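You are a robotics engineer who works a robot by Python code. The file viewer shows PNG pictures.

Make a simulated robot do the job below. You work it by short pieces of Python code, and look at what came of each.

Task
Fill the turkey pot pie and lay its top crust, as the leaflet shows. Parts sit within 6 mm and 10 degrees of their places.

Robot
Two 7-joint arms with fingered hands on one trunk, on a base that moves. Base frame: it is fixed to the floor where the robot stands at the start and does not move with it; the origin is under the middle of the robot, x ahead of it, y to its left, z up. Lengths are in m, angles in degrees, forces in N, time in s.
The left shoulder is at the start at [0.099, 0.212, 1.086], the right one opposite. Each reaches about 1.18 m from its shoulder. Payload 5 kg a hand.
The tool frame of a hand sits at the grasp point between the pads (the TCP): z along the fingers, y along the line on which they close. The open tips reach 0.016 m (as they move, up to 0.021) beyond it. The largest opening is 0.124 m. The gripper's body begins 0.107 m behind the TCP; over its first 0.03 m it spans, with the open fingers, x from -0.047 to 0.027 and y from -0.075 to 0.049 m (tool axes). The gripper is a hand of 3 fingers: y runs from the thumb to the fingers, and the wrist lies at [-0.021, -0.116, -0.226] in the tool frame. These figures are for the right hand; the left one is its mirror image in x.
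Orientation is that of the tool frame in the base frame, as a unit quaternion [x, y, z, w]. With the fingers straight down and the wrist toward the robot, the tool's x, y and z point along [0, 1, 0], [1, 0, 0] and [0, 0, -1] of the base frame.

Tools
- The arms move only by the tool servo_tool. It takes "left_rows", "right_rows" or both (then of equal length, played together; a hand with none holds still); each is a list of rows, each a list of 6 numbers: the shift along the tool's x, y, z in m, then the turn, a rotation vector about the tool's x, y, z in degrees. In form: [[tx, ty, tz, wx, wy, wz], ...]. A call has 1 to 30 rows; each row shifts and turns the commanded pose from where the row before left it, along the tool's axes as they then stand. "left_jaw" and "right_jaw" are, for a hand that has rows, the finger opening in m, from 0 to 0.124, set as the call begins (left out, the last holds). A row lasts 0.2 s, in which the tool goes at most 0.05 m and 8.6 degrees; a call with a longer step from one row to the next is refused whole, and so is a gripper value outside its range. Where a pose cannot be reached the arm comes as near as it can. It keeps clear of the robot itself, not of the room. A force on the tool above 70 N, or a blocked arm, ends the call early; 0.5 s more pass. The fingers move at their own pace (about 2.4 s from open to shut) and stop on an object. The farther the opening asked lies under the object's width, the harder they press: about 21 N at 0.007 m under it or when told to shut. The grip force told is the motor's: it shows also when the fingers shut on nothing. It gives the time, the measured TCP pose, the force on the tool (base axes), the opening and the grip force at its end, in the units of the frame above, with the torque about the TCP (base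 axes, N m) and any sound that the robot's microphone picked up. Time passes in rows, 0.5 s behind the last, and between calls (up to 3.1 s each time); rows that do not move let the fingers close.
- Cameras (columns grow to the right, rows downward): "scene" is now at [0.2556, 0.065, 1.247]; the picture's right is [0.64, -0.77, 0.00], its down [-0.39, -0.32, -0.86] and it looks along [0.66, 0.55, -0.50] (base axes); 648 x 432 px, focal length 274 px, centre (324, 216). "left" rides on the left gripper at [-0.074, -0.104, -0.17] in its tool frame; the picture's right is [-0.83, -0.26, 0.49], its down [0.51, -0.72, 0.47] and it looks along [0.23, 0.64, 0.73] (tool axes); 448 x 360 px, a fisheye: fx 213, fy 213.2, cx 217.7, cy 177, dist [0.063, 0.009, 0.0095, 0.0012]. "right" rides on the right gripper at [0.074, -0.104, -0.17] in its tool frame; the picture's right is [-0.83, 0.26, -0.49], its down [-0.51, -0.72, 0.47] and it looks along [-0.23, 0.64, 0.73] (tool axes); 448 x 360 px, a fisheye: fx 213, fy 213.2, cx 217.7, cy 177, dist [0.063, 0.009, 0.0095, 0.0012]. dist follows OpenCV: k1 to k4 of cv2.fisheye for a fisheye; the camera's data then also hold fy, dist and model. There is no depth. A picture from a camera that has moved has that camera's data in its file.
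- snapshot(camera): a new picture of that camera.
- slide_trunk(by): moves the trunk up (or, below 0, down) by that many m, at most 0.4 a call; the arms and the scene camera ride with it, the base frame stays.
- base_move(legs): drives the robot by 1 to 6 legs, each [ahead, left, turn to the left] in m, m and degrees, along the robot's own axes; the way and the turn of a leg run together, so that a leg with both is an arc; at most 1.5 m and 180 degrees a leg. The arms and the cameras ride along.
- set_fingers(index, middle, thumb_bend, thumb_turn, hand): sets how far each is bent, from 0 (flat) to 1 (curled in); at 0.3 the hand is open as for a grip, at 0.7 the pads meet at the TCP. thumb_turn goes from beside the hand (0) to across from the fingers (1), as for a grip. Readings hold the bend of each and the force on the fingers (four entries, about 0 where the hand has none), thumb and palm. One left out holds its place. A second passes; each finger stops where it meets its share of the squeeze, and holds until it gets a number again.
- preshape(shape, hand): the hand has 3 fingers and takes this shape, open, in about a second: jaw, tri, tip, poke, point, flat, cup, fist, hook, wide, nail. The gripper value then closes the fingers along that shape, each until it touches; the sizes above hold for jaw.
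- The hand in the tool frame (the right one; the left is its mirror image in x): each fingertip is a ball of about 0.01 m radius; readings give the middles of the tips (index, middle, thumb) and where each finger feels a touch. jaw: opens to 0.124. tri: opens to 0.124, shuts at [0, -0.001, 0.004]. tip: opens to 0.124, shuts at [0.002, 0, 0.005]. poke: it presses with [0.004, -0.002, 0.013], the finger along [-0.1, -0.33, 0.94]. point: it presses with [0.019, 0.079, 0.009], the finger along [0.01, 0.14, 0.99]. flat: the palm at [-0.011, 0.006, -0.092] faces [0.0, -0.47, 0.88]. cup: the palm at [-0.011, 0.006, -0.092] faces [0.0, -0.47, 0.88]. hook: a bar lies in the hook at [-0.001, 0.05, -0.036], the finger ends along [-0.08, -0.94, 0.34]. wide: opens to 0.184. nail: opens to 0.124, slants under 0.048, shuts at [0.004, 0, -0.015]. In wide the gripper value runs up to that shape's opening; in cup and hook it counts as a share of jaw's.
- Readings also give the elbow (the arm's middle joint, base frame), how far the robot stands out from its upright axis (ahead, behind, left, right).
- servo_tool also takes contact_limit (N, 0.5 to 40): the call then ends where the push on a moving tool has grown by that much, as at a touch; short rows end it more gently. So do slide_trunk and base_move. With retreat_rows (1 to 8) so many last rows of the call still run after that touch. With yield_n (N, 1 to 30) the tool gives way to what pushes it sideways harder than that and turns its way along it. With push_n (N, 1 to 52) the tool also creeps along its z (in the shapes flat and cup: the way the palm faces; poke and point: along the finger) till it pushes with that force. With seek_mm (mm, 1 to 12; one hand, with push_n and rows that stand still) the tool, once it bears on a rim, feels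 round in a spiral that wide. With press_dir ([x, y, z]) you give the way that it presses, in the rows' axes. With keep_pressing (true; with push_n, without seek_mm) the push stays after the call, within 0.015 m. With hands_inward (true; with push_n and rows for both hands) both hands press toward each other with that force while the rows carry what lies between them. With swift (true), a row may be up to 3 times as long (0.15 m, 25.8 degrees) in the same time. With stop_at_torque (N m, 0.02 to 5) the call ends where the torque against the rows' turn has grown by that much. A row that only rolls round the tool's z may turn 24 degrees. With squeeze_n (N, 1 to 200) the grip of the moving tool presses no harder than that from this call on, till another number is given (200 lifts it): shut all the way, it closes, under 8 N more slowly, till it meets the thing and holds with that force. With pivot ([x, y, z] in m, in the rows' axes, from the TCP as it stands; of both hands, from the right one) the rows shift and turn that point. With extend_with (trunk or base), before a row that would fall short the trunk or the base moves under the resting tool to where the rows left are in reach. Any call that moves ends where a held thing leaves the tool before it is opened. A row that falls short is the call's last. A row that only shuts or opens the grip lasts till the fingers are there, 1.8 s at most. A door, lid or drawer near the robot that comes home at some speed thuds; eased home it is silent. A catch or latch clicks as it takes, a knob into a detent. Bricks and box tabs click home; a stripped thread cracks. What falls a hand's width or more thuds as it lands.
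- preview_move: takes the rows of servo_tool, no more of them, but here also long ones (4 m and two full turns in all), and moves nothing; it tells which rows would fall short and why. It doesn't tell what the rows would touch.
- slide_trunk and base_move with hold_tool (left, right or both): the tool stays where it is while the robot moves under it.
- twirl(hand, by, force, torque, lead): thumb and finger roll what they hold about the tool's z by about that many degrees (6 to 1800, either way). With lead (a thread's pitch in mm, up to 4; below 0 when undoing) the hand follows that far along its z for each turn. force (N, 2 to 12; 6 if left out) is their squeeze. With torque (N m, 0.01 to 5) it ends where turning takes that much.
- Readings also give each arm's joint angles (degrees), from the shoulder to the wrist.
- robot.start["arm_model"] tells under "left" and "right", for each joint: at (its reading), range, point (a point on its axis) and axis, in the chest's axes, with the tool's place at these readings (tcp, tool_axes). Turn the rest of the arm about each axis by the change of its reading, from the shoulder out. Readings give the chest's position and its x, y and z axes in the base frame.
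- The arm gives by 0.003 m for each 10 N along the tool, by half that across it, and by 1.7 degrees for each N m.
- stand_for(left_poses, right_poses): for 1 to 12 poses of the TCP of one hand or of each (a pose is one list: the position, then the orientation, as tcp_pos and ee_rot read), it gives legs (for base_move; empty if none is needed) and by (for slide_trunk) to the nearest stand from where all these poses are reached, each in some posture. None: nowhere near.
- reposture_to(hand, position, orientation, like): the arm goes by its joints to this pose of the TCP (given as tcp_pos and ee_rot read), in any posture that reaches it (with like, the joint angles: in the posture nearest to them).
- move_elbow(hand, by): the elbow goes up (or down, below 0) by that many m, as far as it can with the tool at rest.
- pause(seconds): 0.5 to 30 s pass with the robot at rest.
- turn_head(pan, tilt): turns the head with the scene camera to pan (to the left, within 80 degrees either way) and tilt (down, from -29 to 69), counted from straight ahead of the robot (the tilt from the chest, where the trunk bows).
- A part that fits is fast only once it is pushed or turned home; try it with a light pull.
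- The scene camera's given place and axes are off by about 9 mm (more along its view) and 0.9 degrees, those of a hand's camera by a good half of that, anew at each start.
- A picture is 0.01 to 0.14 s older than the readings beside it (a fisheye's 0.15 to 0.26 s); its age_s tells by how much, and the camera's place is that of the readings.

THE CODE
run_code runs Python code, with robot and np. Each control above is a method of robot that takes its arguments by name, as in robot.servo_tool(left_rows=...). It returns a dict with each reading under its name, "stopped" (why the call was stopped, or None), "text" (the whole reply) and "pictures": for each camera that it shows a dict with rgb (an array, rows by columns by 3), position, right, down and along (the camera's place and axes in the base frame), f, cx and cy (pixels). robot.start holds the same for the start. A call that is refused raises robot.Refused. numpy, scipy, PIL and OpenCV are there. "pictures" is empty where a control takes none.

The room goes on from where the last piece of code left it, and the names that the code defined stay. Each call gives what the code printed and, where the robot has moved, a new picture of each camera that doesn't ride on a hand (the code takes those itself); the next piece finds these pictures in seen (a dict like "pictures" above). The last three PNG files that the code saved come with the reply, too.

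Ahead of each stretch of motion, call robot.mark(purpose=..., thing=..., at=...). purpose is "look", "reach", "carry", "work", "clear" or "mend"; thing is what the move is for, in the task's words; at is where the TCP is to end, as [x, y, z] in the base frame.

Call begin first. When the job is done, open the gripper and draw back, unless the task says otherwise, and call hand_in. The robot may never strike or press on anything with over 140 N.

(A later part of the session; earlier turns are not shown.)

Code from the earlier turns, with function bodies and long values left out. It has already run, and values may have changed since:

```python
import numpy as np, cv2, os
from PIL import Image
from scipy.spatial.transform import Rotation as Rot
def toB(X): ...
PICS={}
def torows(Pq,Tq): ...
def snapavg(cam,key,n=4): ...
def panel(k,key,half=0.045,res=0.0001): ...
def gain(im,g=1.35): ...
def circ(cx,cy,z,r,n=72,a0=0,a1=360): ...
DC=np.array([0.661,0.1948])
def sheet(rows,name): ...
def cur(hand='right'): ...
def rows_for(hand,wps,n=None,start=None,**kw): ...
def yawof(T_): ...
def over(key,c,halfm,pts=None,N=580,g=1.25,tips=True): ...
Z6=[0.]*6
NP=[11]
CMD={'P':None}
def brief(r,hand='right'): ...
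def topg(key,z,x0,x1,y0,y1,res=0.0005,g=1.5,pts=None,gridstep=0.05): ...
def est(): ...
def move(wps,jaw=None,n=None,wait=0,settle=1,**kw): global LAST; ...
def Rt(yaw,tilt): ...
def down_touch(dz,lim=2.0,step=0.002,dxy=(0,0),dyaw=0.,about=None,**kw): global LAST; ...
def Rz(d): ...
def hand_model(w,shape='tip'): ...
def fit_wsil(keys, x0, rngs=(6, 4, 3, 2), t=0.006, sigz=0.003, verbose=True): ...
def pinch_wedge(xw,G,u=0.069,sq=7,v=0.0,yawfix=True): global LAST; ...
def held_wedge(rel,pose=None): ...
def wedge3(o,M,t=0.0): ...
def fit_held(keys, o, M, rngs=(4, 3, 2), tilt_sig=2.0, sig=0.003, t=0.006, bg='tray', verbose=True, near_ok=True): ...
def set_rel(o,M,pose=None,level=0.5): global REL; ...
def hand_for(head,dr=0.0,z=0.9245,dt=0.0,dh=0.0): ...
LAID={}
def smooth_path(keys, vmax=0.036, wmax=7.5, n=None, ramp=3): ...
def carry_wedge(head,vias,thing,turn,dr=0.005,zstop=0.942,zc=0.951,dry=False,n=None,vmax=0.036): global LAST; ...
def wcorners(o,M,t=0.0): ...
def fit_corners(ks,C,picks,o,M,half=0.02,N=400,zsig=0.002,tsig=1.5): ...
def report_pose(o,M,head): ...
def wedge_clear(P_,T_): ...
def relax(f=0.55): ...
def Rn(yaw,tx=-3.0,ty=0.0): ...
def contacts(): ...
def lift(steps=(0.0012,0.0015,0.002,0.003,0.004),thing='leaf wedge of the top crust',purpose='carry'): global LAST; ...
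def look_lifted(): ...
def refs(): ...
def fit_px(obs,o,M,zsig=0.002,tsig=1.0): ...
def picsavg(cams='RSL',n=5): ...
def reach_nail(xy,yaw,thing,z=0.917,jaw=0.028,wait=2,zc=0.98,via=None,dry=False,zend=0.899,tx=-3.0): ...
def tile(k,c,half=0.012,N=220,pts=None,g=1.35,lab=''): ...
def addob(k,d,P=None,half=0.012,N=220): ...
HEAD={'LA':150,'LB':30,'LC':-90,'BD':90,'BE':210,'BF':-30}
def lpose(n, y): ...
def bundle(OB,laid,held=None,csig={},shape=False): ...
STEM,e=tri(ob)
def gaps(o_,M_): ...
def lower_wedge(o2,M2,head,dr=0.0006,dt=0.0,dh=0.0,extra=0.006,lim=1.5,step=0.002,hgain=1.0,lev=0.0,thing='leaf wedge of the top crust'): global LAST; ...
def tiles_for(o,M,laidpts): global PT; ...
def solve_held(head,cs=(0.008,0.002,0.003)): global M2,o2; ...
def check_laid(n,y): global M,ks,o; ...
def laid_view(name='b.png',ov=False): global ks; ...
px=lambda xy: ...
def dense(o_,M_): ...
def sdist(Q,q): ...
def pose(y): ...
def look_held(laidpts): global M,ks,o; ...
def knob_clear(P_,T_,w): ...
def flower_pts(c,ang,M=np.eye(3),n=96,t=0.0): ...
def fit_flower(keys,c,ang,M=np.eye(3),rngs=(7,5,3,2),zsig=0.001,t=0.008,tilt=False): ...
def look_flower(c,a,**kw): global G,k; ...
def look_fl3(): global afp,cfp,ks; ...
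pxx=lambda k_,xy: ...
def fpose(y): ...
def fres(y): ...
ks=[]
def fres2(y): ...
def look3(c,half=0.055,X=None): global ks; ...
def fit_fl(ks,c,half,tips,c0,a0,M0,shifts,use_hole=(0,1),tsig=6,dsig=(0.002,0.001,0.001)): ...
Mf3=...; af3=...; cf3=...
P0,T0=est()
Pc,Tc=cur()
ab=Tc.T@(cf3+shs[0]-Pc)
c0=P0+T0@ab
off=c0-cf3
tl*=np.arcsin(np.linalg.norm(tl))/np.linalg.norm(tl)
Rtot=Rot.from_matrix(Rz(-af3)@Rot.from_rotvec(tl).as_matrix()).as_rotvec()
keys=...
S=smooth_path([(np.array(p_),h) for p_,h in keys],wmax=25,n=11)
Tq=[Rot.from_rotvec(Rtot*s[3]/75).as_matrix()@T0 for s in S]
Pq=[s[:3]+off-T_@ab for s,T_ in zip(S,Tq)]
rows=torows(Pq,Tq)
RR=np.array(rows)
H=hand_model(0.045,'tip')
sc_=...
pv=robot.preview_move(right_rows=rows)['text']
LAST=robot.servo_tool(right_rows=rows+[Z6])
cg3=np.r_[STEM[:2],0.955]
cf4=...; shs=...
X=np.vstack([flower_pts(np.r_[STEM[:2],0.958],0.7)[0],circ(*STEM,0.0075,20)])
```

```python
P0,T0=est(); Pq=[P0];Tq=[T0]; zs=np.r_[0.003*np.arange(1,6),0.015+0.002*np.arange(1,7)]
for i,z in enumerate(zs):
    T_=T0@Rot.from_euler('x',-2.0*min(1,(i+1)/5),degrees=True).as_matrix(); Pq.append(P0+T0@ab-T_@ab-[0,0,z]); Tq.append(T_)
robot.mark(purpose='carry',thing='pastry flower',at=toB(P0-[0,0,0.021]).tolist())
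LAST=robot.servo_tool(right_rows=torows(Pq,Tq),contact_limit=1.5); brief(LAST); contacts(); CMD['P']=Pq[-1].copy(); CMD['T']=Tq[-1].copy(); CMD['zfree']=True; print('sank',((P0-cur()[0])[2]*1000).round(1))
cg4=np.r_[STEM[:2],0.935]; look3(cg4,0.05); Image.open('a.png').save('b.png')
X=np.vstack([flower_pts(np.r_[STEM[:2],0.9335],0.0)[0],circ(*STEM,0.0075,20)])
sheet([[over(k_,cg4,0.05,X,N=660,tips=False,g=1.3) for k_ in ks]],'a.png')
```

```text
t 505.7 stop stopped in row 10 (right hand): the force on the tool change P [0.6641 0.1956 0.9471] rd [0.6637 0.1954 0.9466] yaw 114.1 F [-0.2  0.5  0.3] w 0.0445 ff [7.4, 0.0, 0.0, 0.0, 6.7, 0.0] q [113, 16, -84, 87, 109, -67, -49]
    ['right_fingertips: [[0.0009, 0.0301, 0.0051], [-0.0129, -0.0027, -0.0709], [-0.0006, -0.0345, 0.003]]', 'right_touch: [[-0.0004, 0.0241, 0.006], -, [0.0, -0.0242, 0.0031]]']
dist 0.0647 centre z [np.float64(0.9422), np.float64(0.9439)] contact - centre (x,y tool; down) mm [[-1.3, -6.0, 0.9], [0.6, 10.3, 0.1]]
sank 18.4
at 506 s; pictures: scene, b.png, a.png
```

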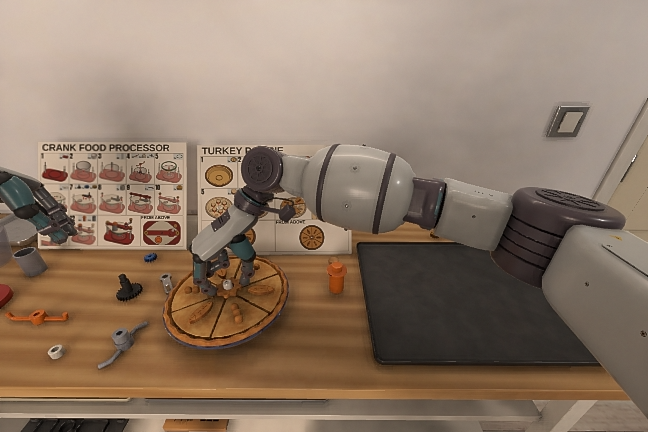

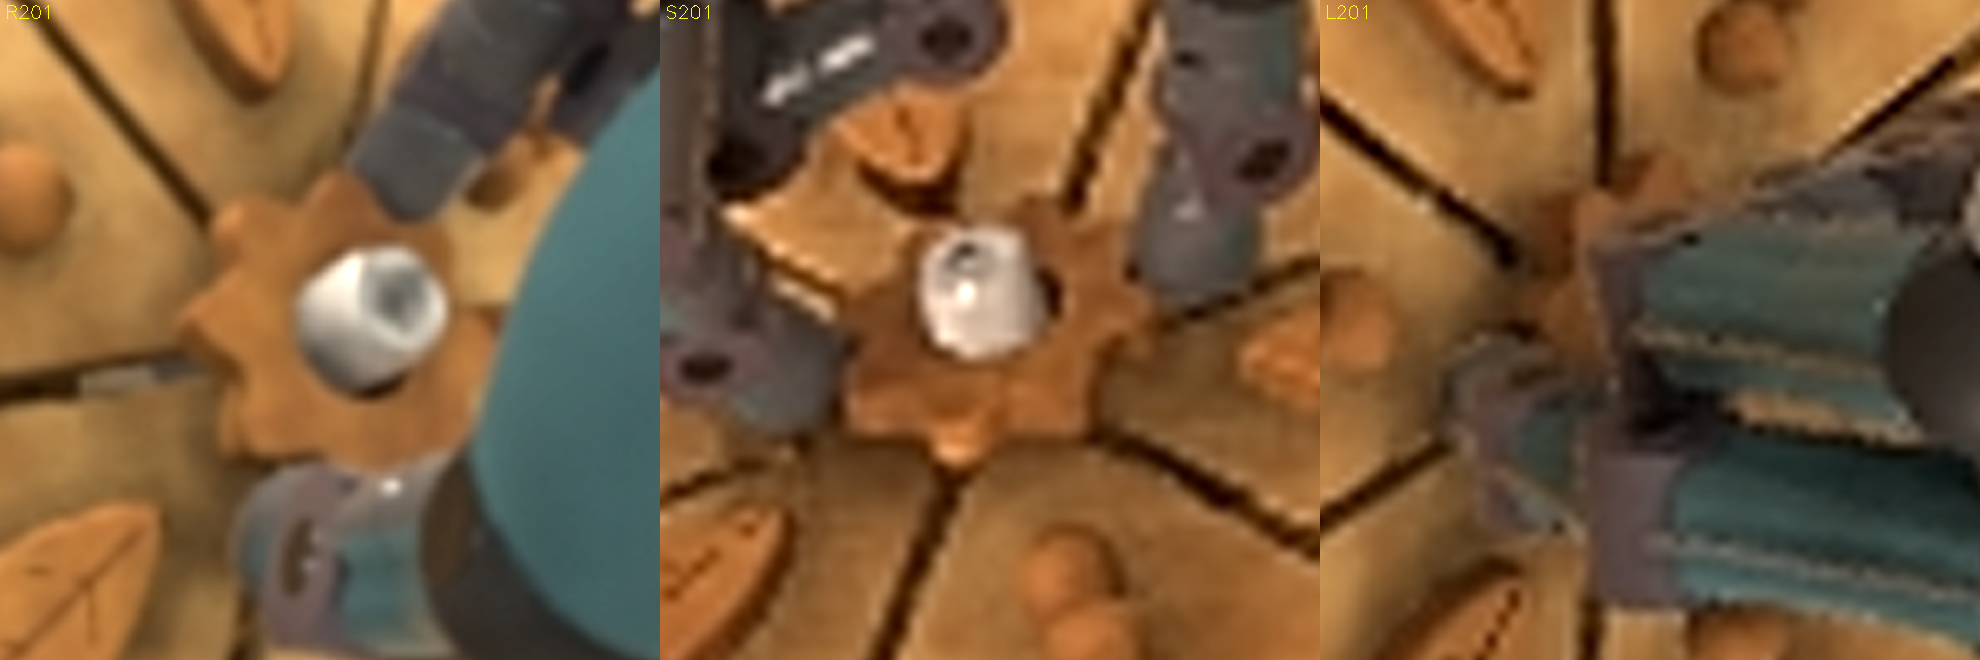

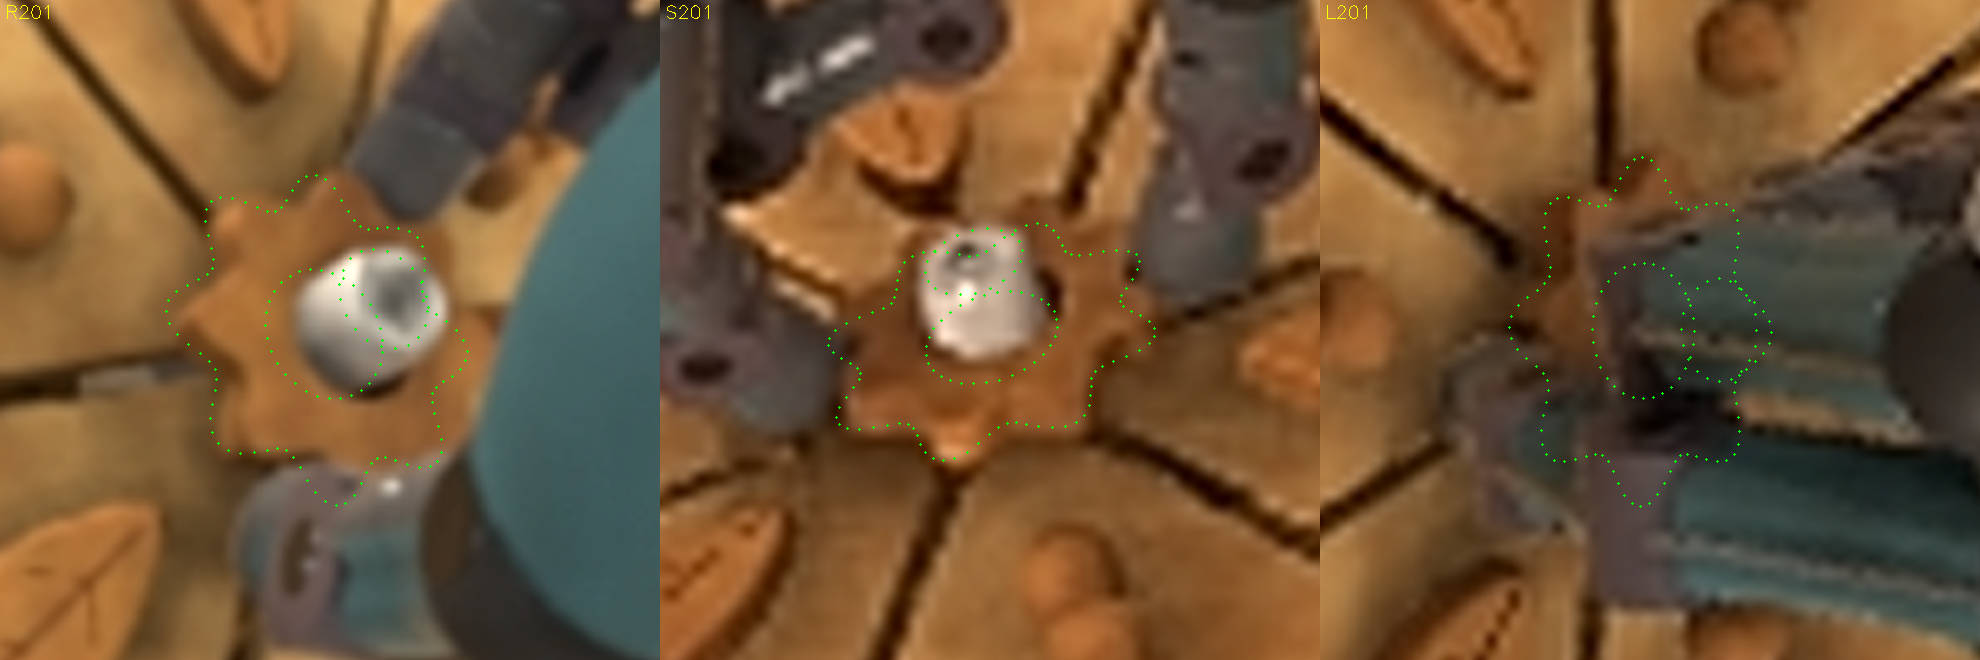

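```python
P0,T0=est(); P1=np.array([0.60,0.02,1.07]); T1=Rt(95,0)
wps=[(P0+[0,0,0.0012],T0,0.0004,0.0001),(P0+[0,0,0.016],T0,0.008,0.0001),(P0+[0,0,0.075],T0,0.035,0.03),(P1,T1,0.04)]
rows,Pq,Tq=rows_for('right',wps,start=est()); print(len(rows),np.array(Pq).round(3)[:8])
robot.mark(purpose='clear',thing='pastry flower',at=toB(P1).tolist())
move(wps,jaw=0.058)
NP[0]+=1; ks=[]
for ch in 'RSL':
    k='%s%d'%(ch,NP[0]); snapavg({'R':'right','S':'scene','L':'left'}[ch],k,n=8); ks.append(k)
    if ch=='L': PICS[k]['position']=PICS[k]['position']+[0,0.0025,0]
    if ch=='S': PICS[k]['position']=PICS[k]['position']-[0.002,0,-0.001]
sheet([[over(k_,np.r_[DC,0.92],0.13,None,N=660,tips=False) for k_ in ks]],'b.png')
X=np.vstack([flower_pts(np.r_[STEM[:2],0.9335],0.0)[0],circ(*STEM,0.0075,20)]+[wedge3(xl[:3],Rz(xl[3]))[0][::2] for xl in LAID.values()])
sheet([[over(k_,cg4,0.05,X,N=660,tips=False,g=1.3) for k_ in ks]],'a.png')
```

```text
14 [[0.664 0.196 0.947]
 [0.664 0.196 0.947]
 [0.664 0.196 0.948]
 [0.664 0.196 0.948]
 [0.664 0.196 0.952]
 [0.664 0.196 0.96 ]
 [0.664 0.196 0.969]
 [0.664 0.196 0.992]]
rows 15 t 510.0 stop  P [0.5994 0.0222 1.0683] rd [0.6005 0.0208 1.0679] yaw 95.2 F [-0.4  0.3  0.8] w 0.0578 ff [0.0, 0.1, 0.0, 0.1, 0.1, 0.0] q [121, 41, -80, 112, 110, -66, -25]
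    ['right_fingertips: [[-0.0008, 0.0376, 0.0041], [-0.0139, -0.004, -0.0574], [-0.0007, -0.0397, 0.0029]]']
    err mm [-0.6  2.2 -1.7] deg [ 0.28 -0.17  0.23]
at 510 s; pictures: scene, b.png, a.png
```

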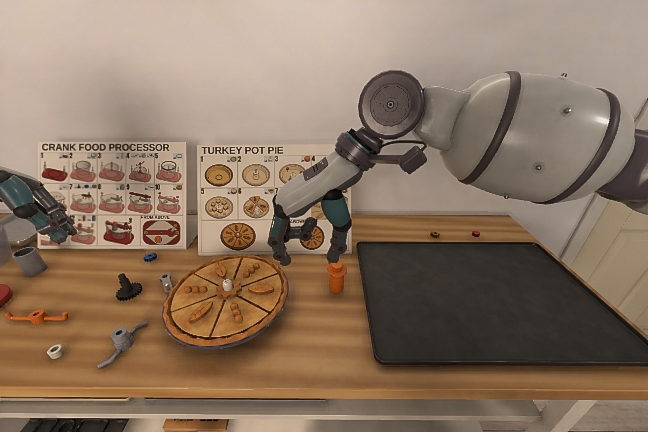

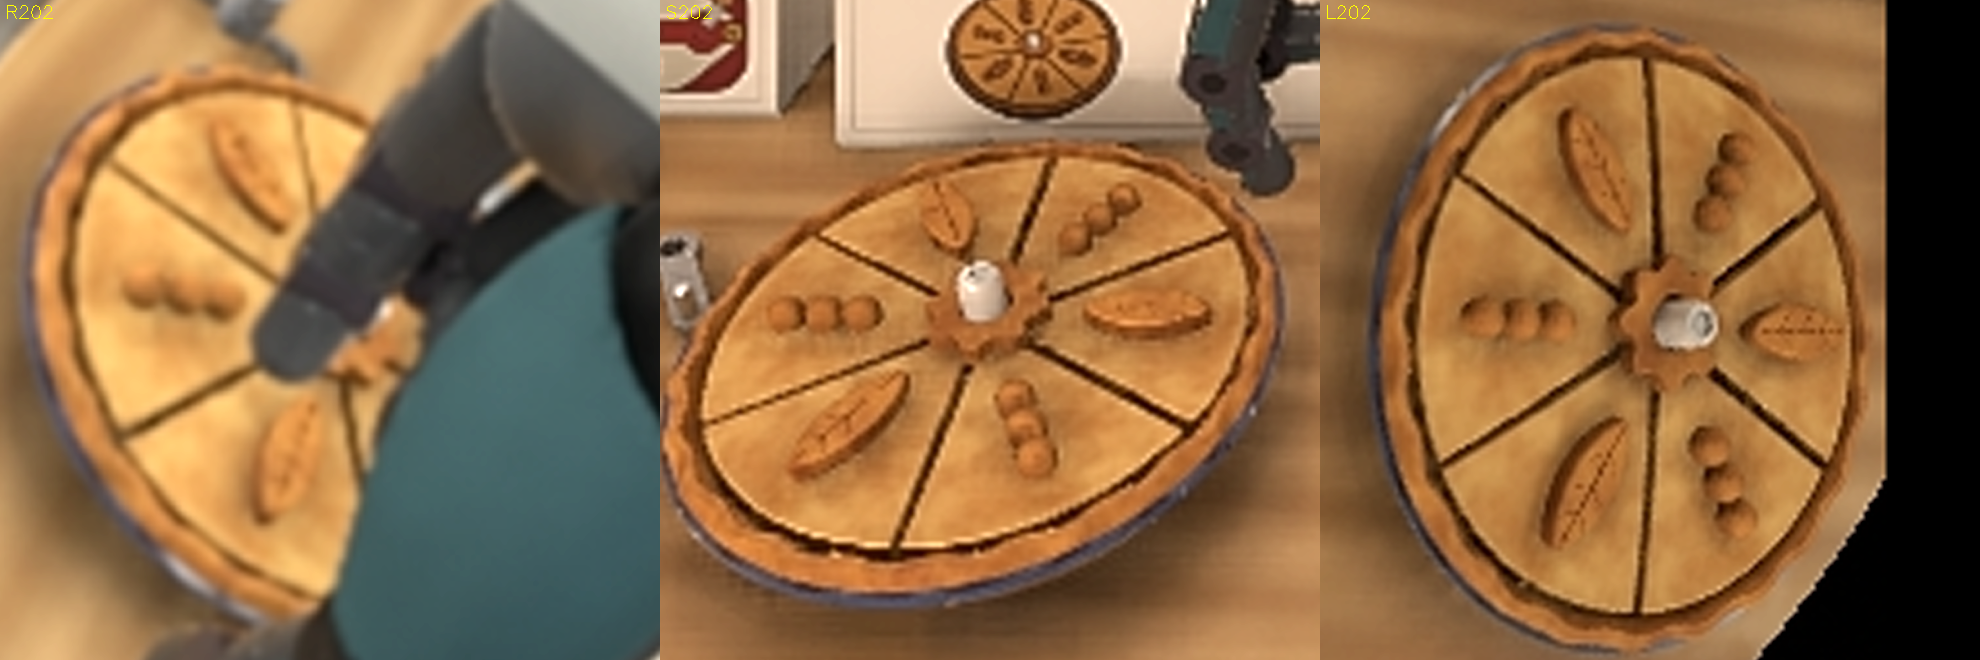

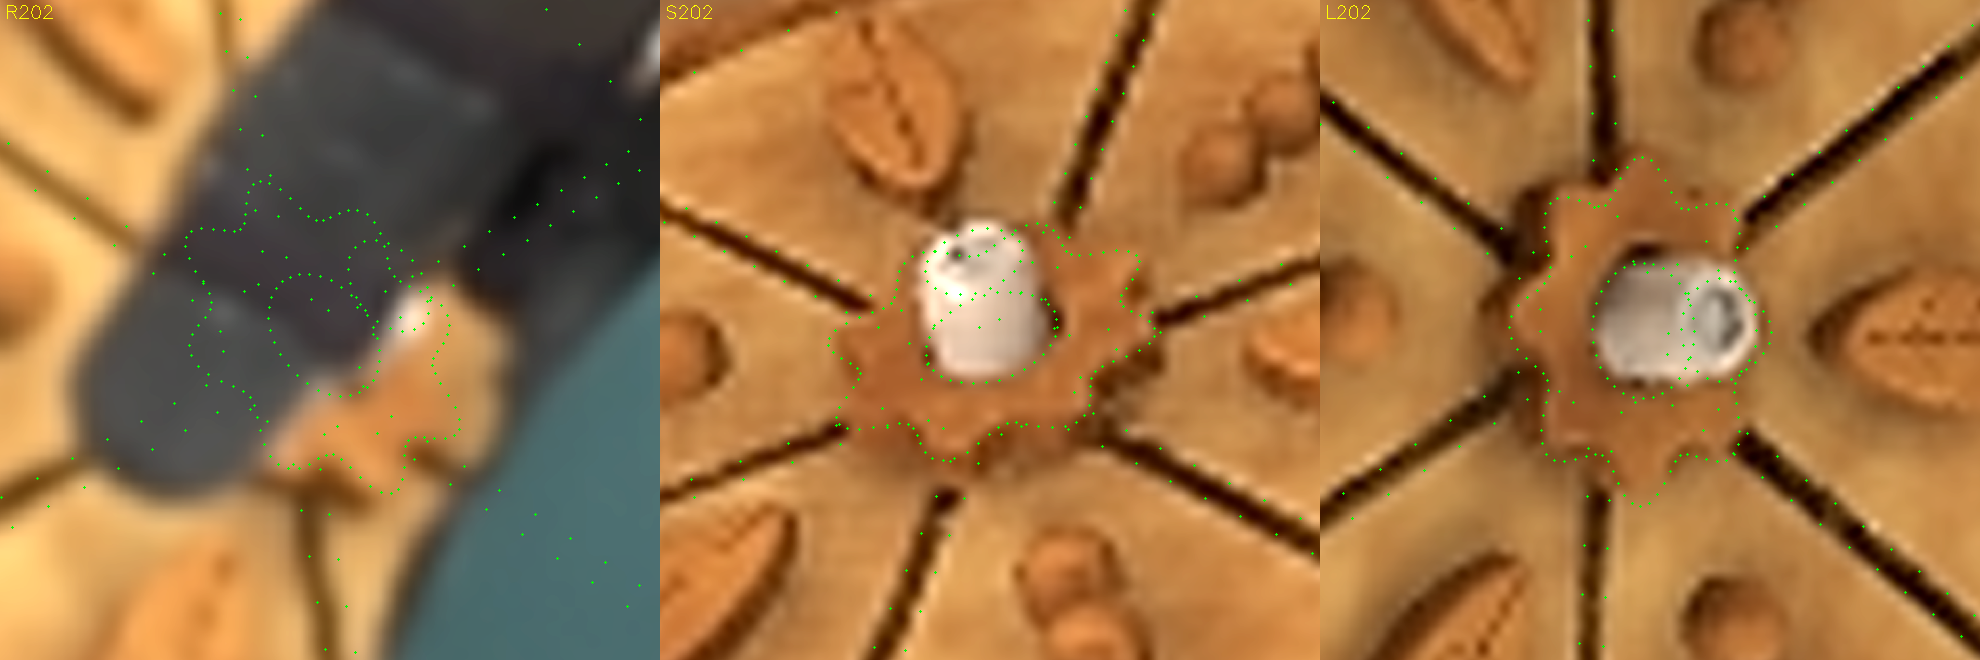

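```python
nom=np.vstack([wedge3(np.r_[DC,0.9245],Rz(h))[0] for h in HEAD.values()])
a=[topg(k_,0.9245,DC[0]-0.132,DC[0]+0.132,DC[1]-0.132,DC[1]+0.132,res=0.0004,g=1.3,pts=nom,gridstep=0)[:660,:660] for k_ in ks[1:]]
a.append(gain(cv2.resize(panel('A','L4'),(660,660),interpolation=cv2.INTER_AREA),1.3)); sheet([a],'a.png')
print([k_ for k_ in PICS if k_[0]=='S'][:12])
k0=[k_ for k_ in PICS if k_[0]=='S' and k_[1:].isdigit() and np.linalg.norm(PICS[k_]['position'][:2]-PICS[ks[1]]['position'][:2])<0.05][0]; print(k0)
b=[topg(k_,0.89,0.47,0.98,-0.65,0.75,res=0.001,g=1.3,gridstep=0.1) for k_ in (k0,ks[1])]; sheet([[b[0]],[b[1]]],'b.png')
cfz,afz,Mfz,_=fit_fl(ks[1:],cg4,0.05,{0:[(478,255),(493,330),(290,455),(185,425),(180,340)],1:[(320,152),(235,192),(195,320),(232,450),(318,490),(410,445)]},np.r_[STEM[:2],0.9335],0.0,np.eye(3),[np.zeros(3)]*2,use_hole=(),tsig=5,dsig=(0.0007,0.0007)); Image.open('a.png').save('c.png'); sheet([a],'a.png')
```

```text
['S0', 'S1', 'S2', 'S3', 'S4', 'S5', 'S6', 'S7', 'S8', 'S9', 'S10', 'S11']
S1
y [ 1.2 -0.5 -0.6  0.4  0.4 -0.4 -0.1  0.1 -0.   0.1 -0.1  0. ] mean res 0.18 centre [0.663  0.1943 0.9329] ang 0.4 normal deg [-0.4 -0.4]
at 510 s; pictures: b.png, c.png, a.png
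```

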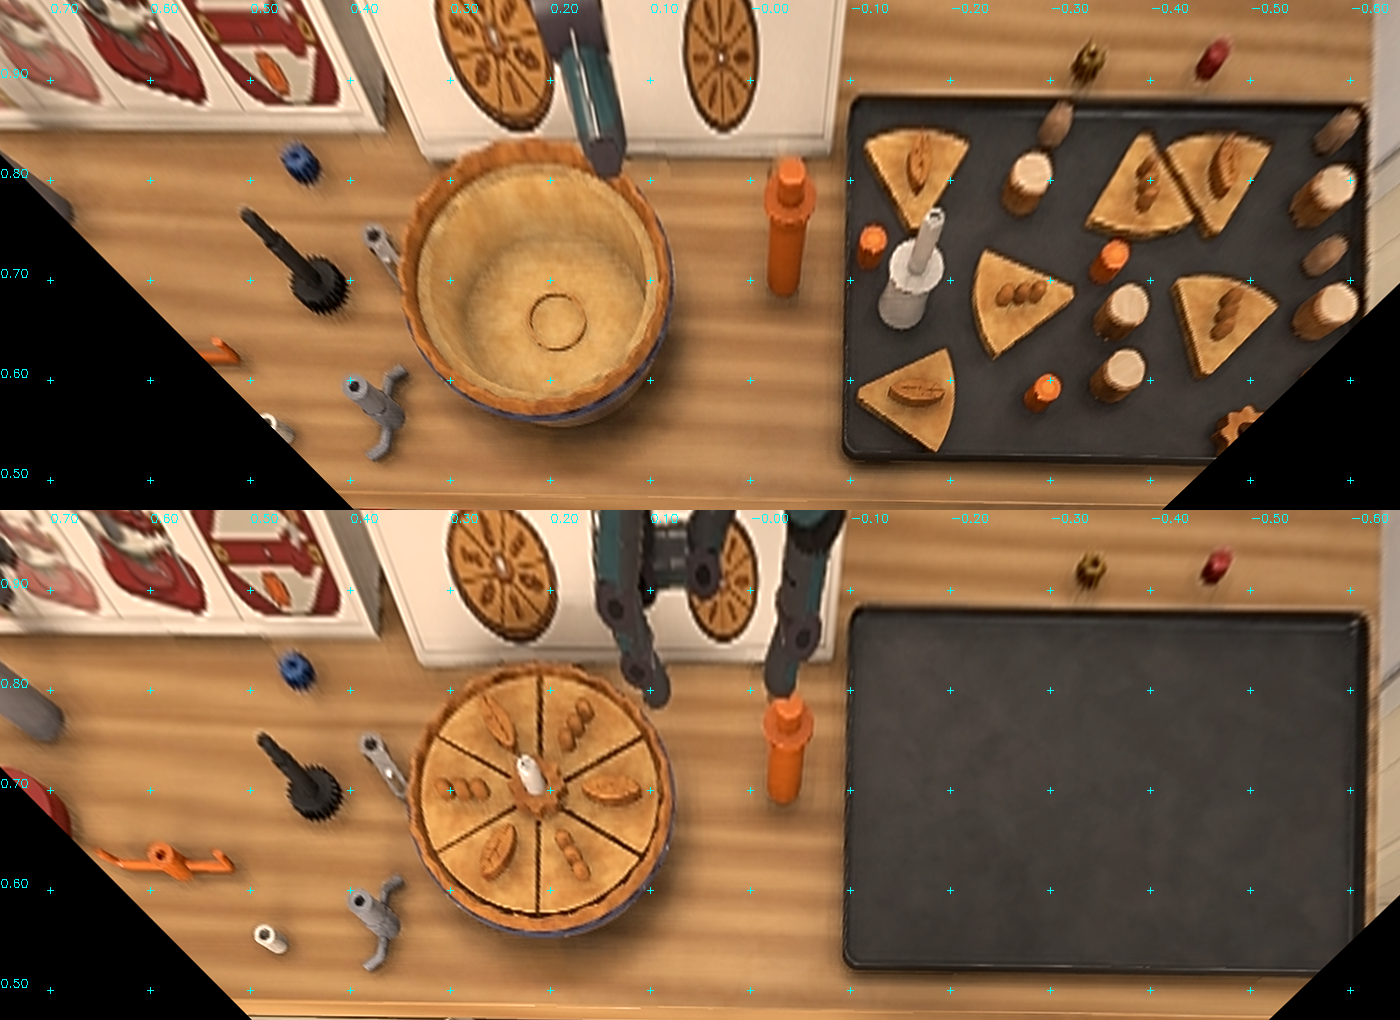

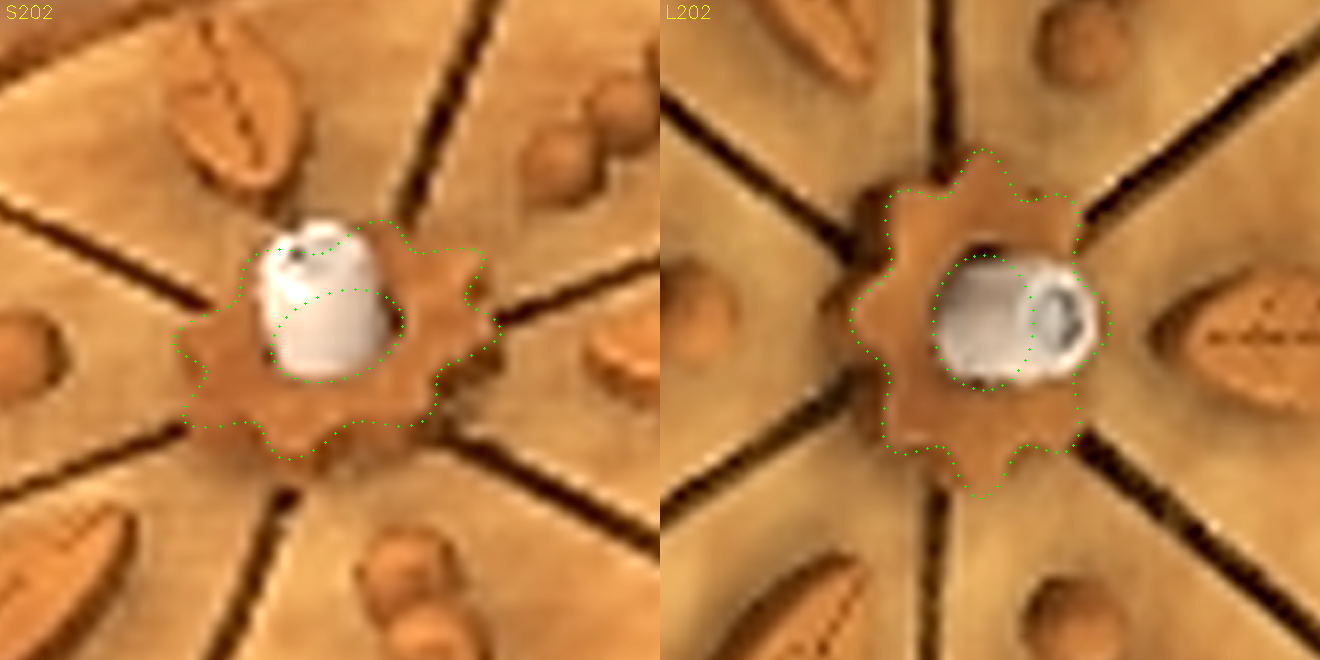

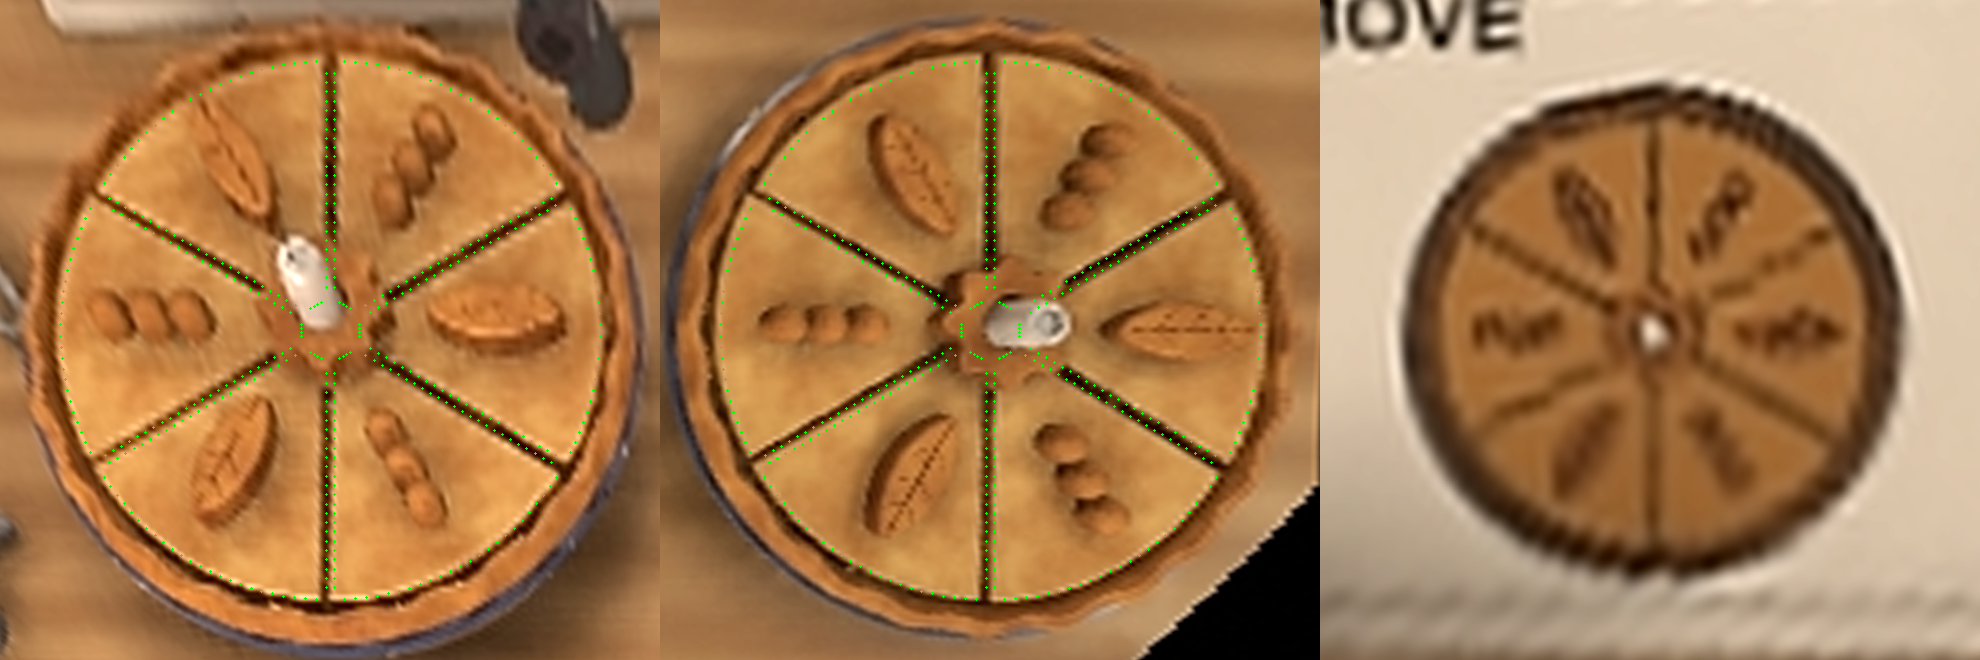

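```python
PL,TL=cur('left'); PR,TR=est(); u=np.cumsum([0,0.08,0.15,0.18,0.18,0.18,0.15,0.08])
dl=np.array([-0.09,0.01,0.06]); dr_=np.array([-0.06,-0.05,0.03])
rl=torows([PL+dl*a for a in u],[TL]*8); rr=torows([PR+dr_*a for a in u],[TR]*8)
pv=robot.preview_move(left_rows=rl,right_rows=rr)['text']; print(pv[:120]); assert pv.startswith('every')
robot.mark(purpose='clear',thing='turkey pot pie',at=toB(PR+dr_).tolist())
LAST=robot.servo_tool(left_rows=rl,right_rows=rr,left_jaw=0.09,right_jaw=0.09); brief(LAST); print(LAST['left_grip_width'],LAST['left_wrist_force'])
NP[0]+=1; k='S%d'%NP[0]; snapavg('scene',k,n=6); sheet([[over(k,np.r_[DC,0.92],0.14,None,N=700,tips=False)]],'a.png')
```

```text
every row is in reach
left fingertips at the last pose, as now bent (base frame): [[0.325, 1.205, 1.11], [0.305, 1.218, 
t 511.8 stop  P [ 0.5421 -0.0292  1.0983] rd [ 0.54   -0.0302  1.0976] yaw 95.3 F [ 0.5 -0.3 -0.6] w 0.0887 ff [0.0, 0.0, 0.0, 0.0, 0.1, 0.0] q [123, 49, -77, 122, 114, -67, -23]
    ['right_fingertips: [[-0.0008, 0.0546, 0.0046], [-0.0139, -0.004, -0.0574], [-0.0005, -0.0564, 0.0028]]']
0.0907 [0.1, -0.3, -0.8]
at 512 s; pictures: scene, a.png
```

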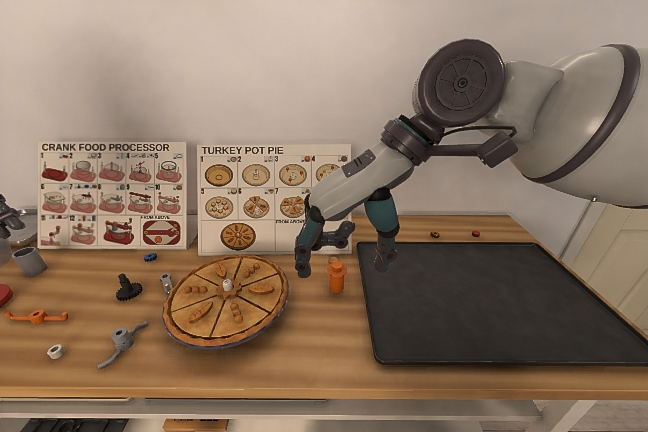

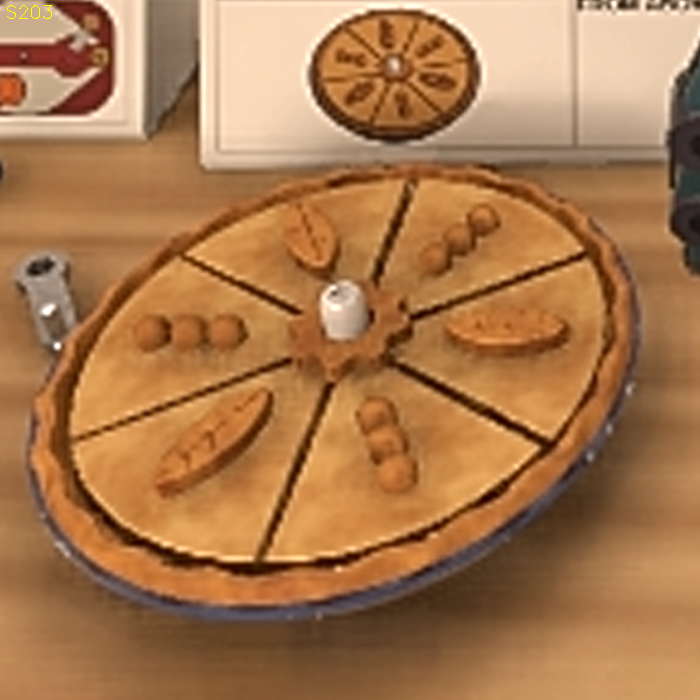

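Request:
hand_in()

```text
Handed in.
```

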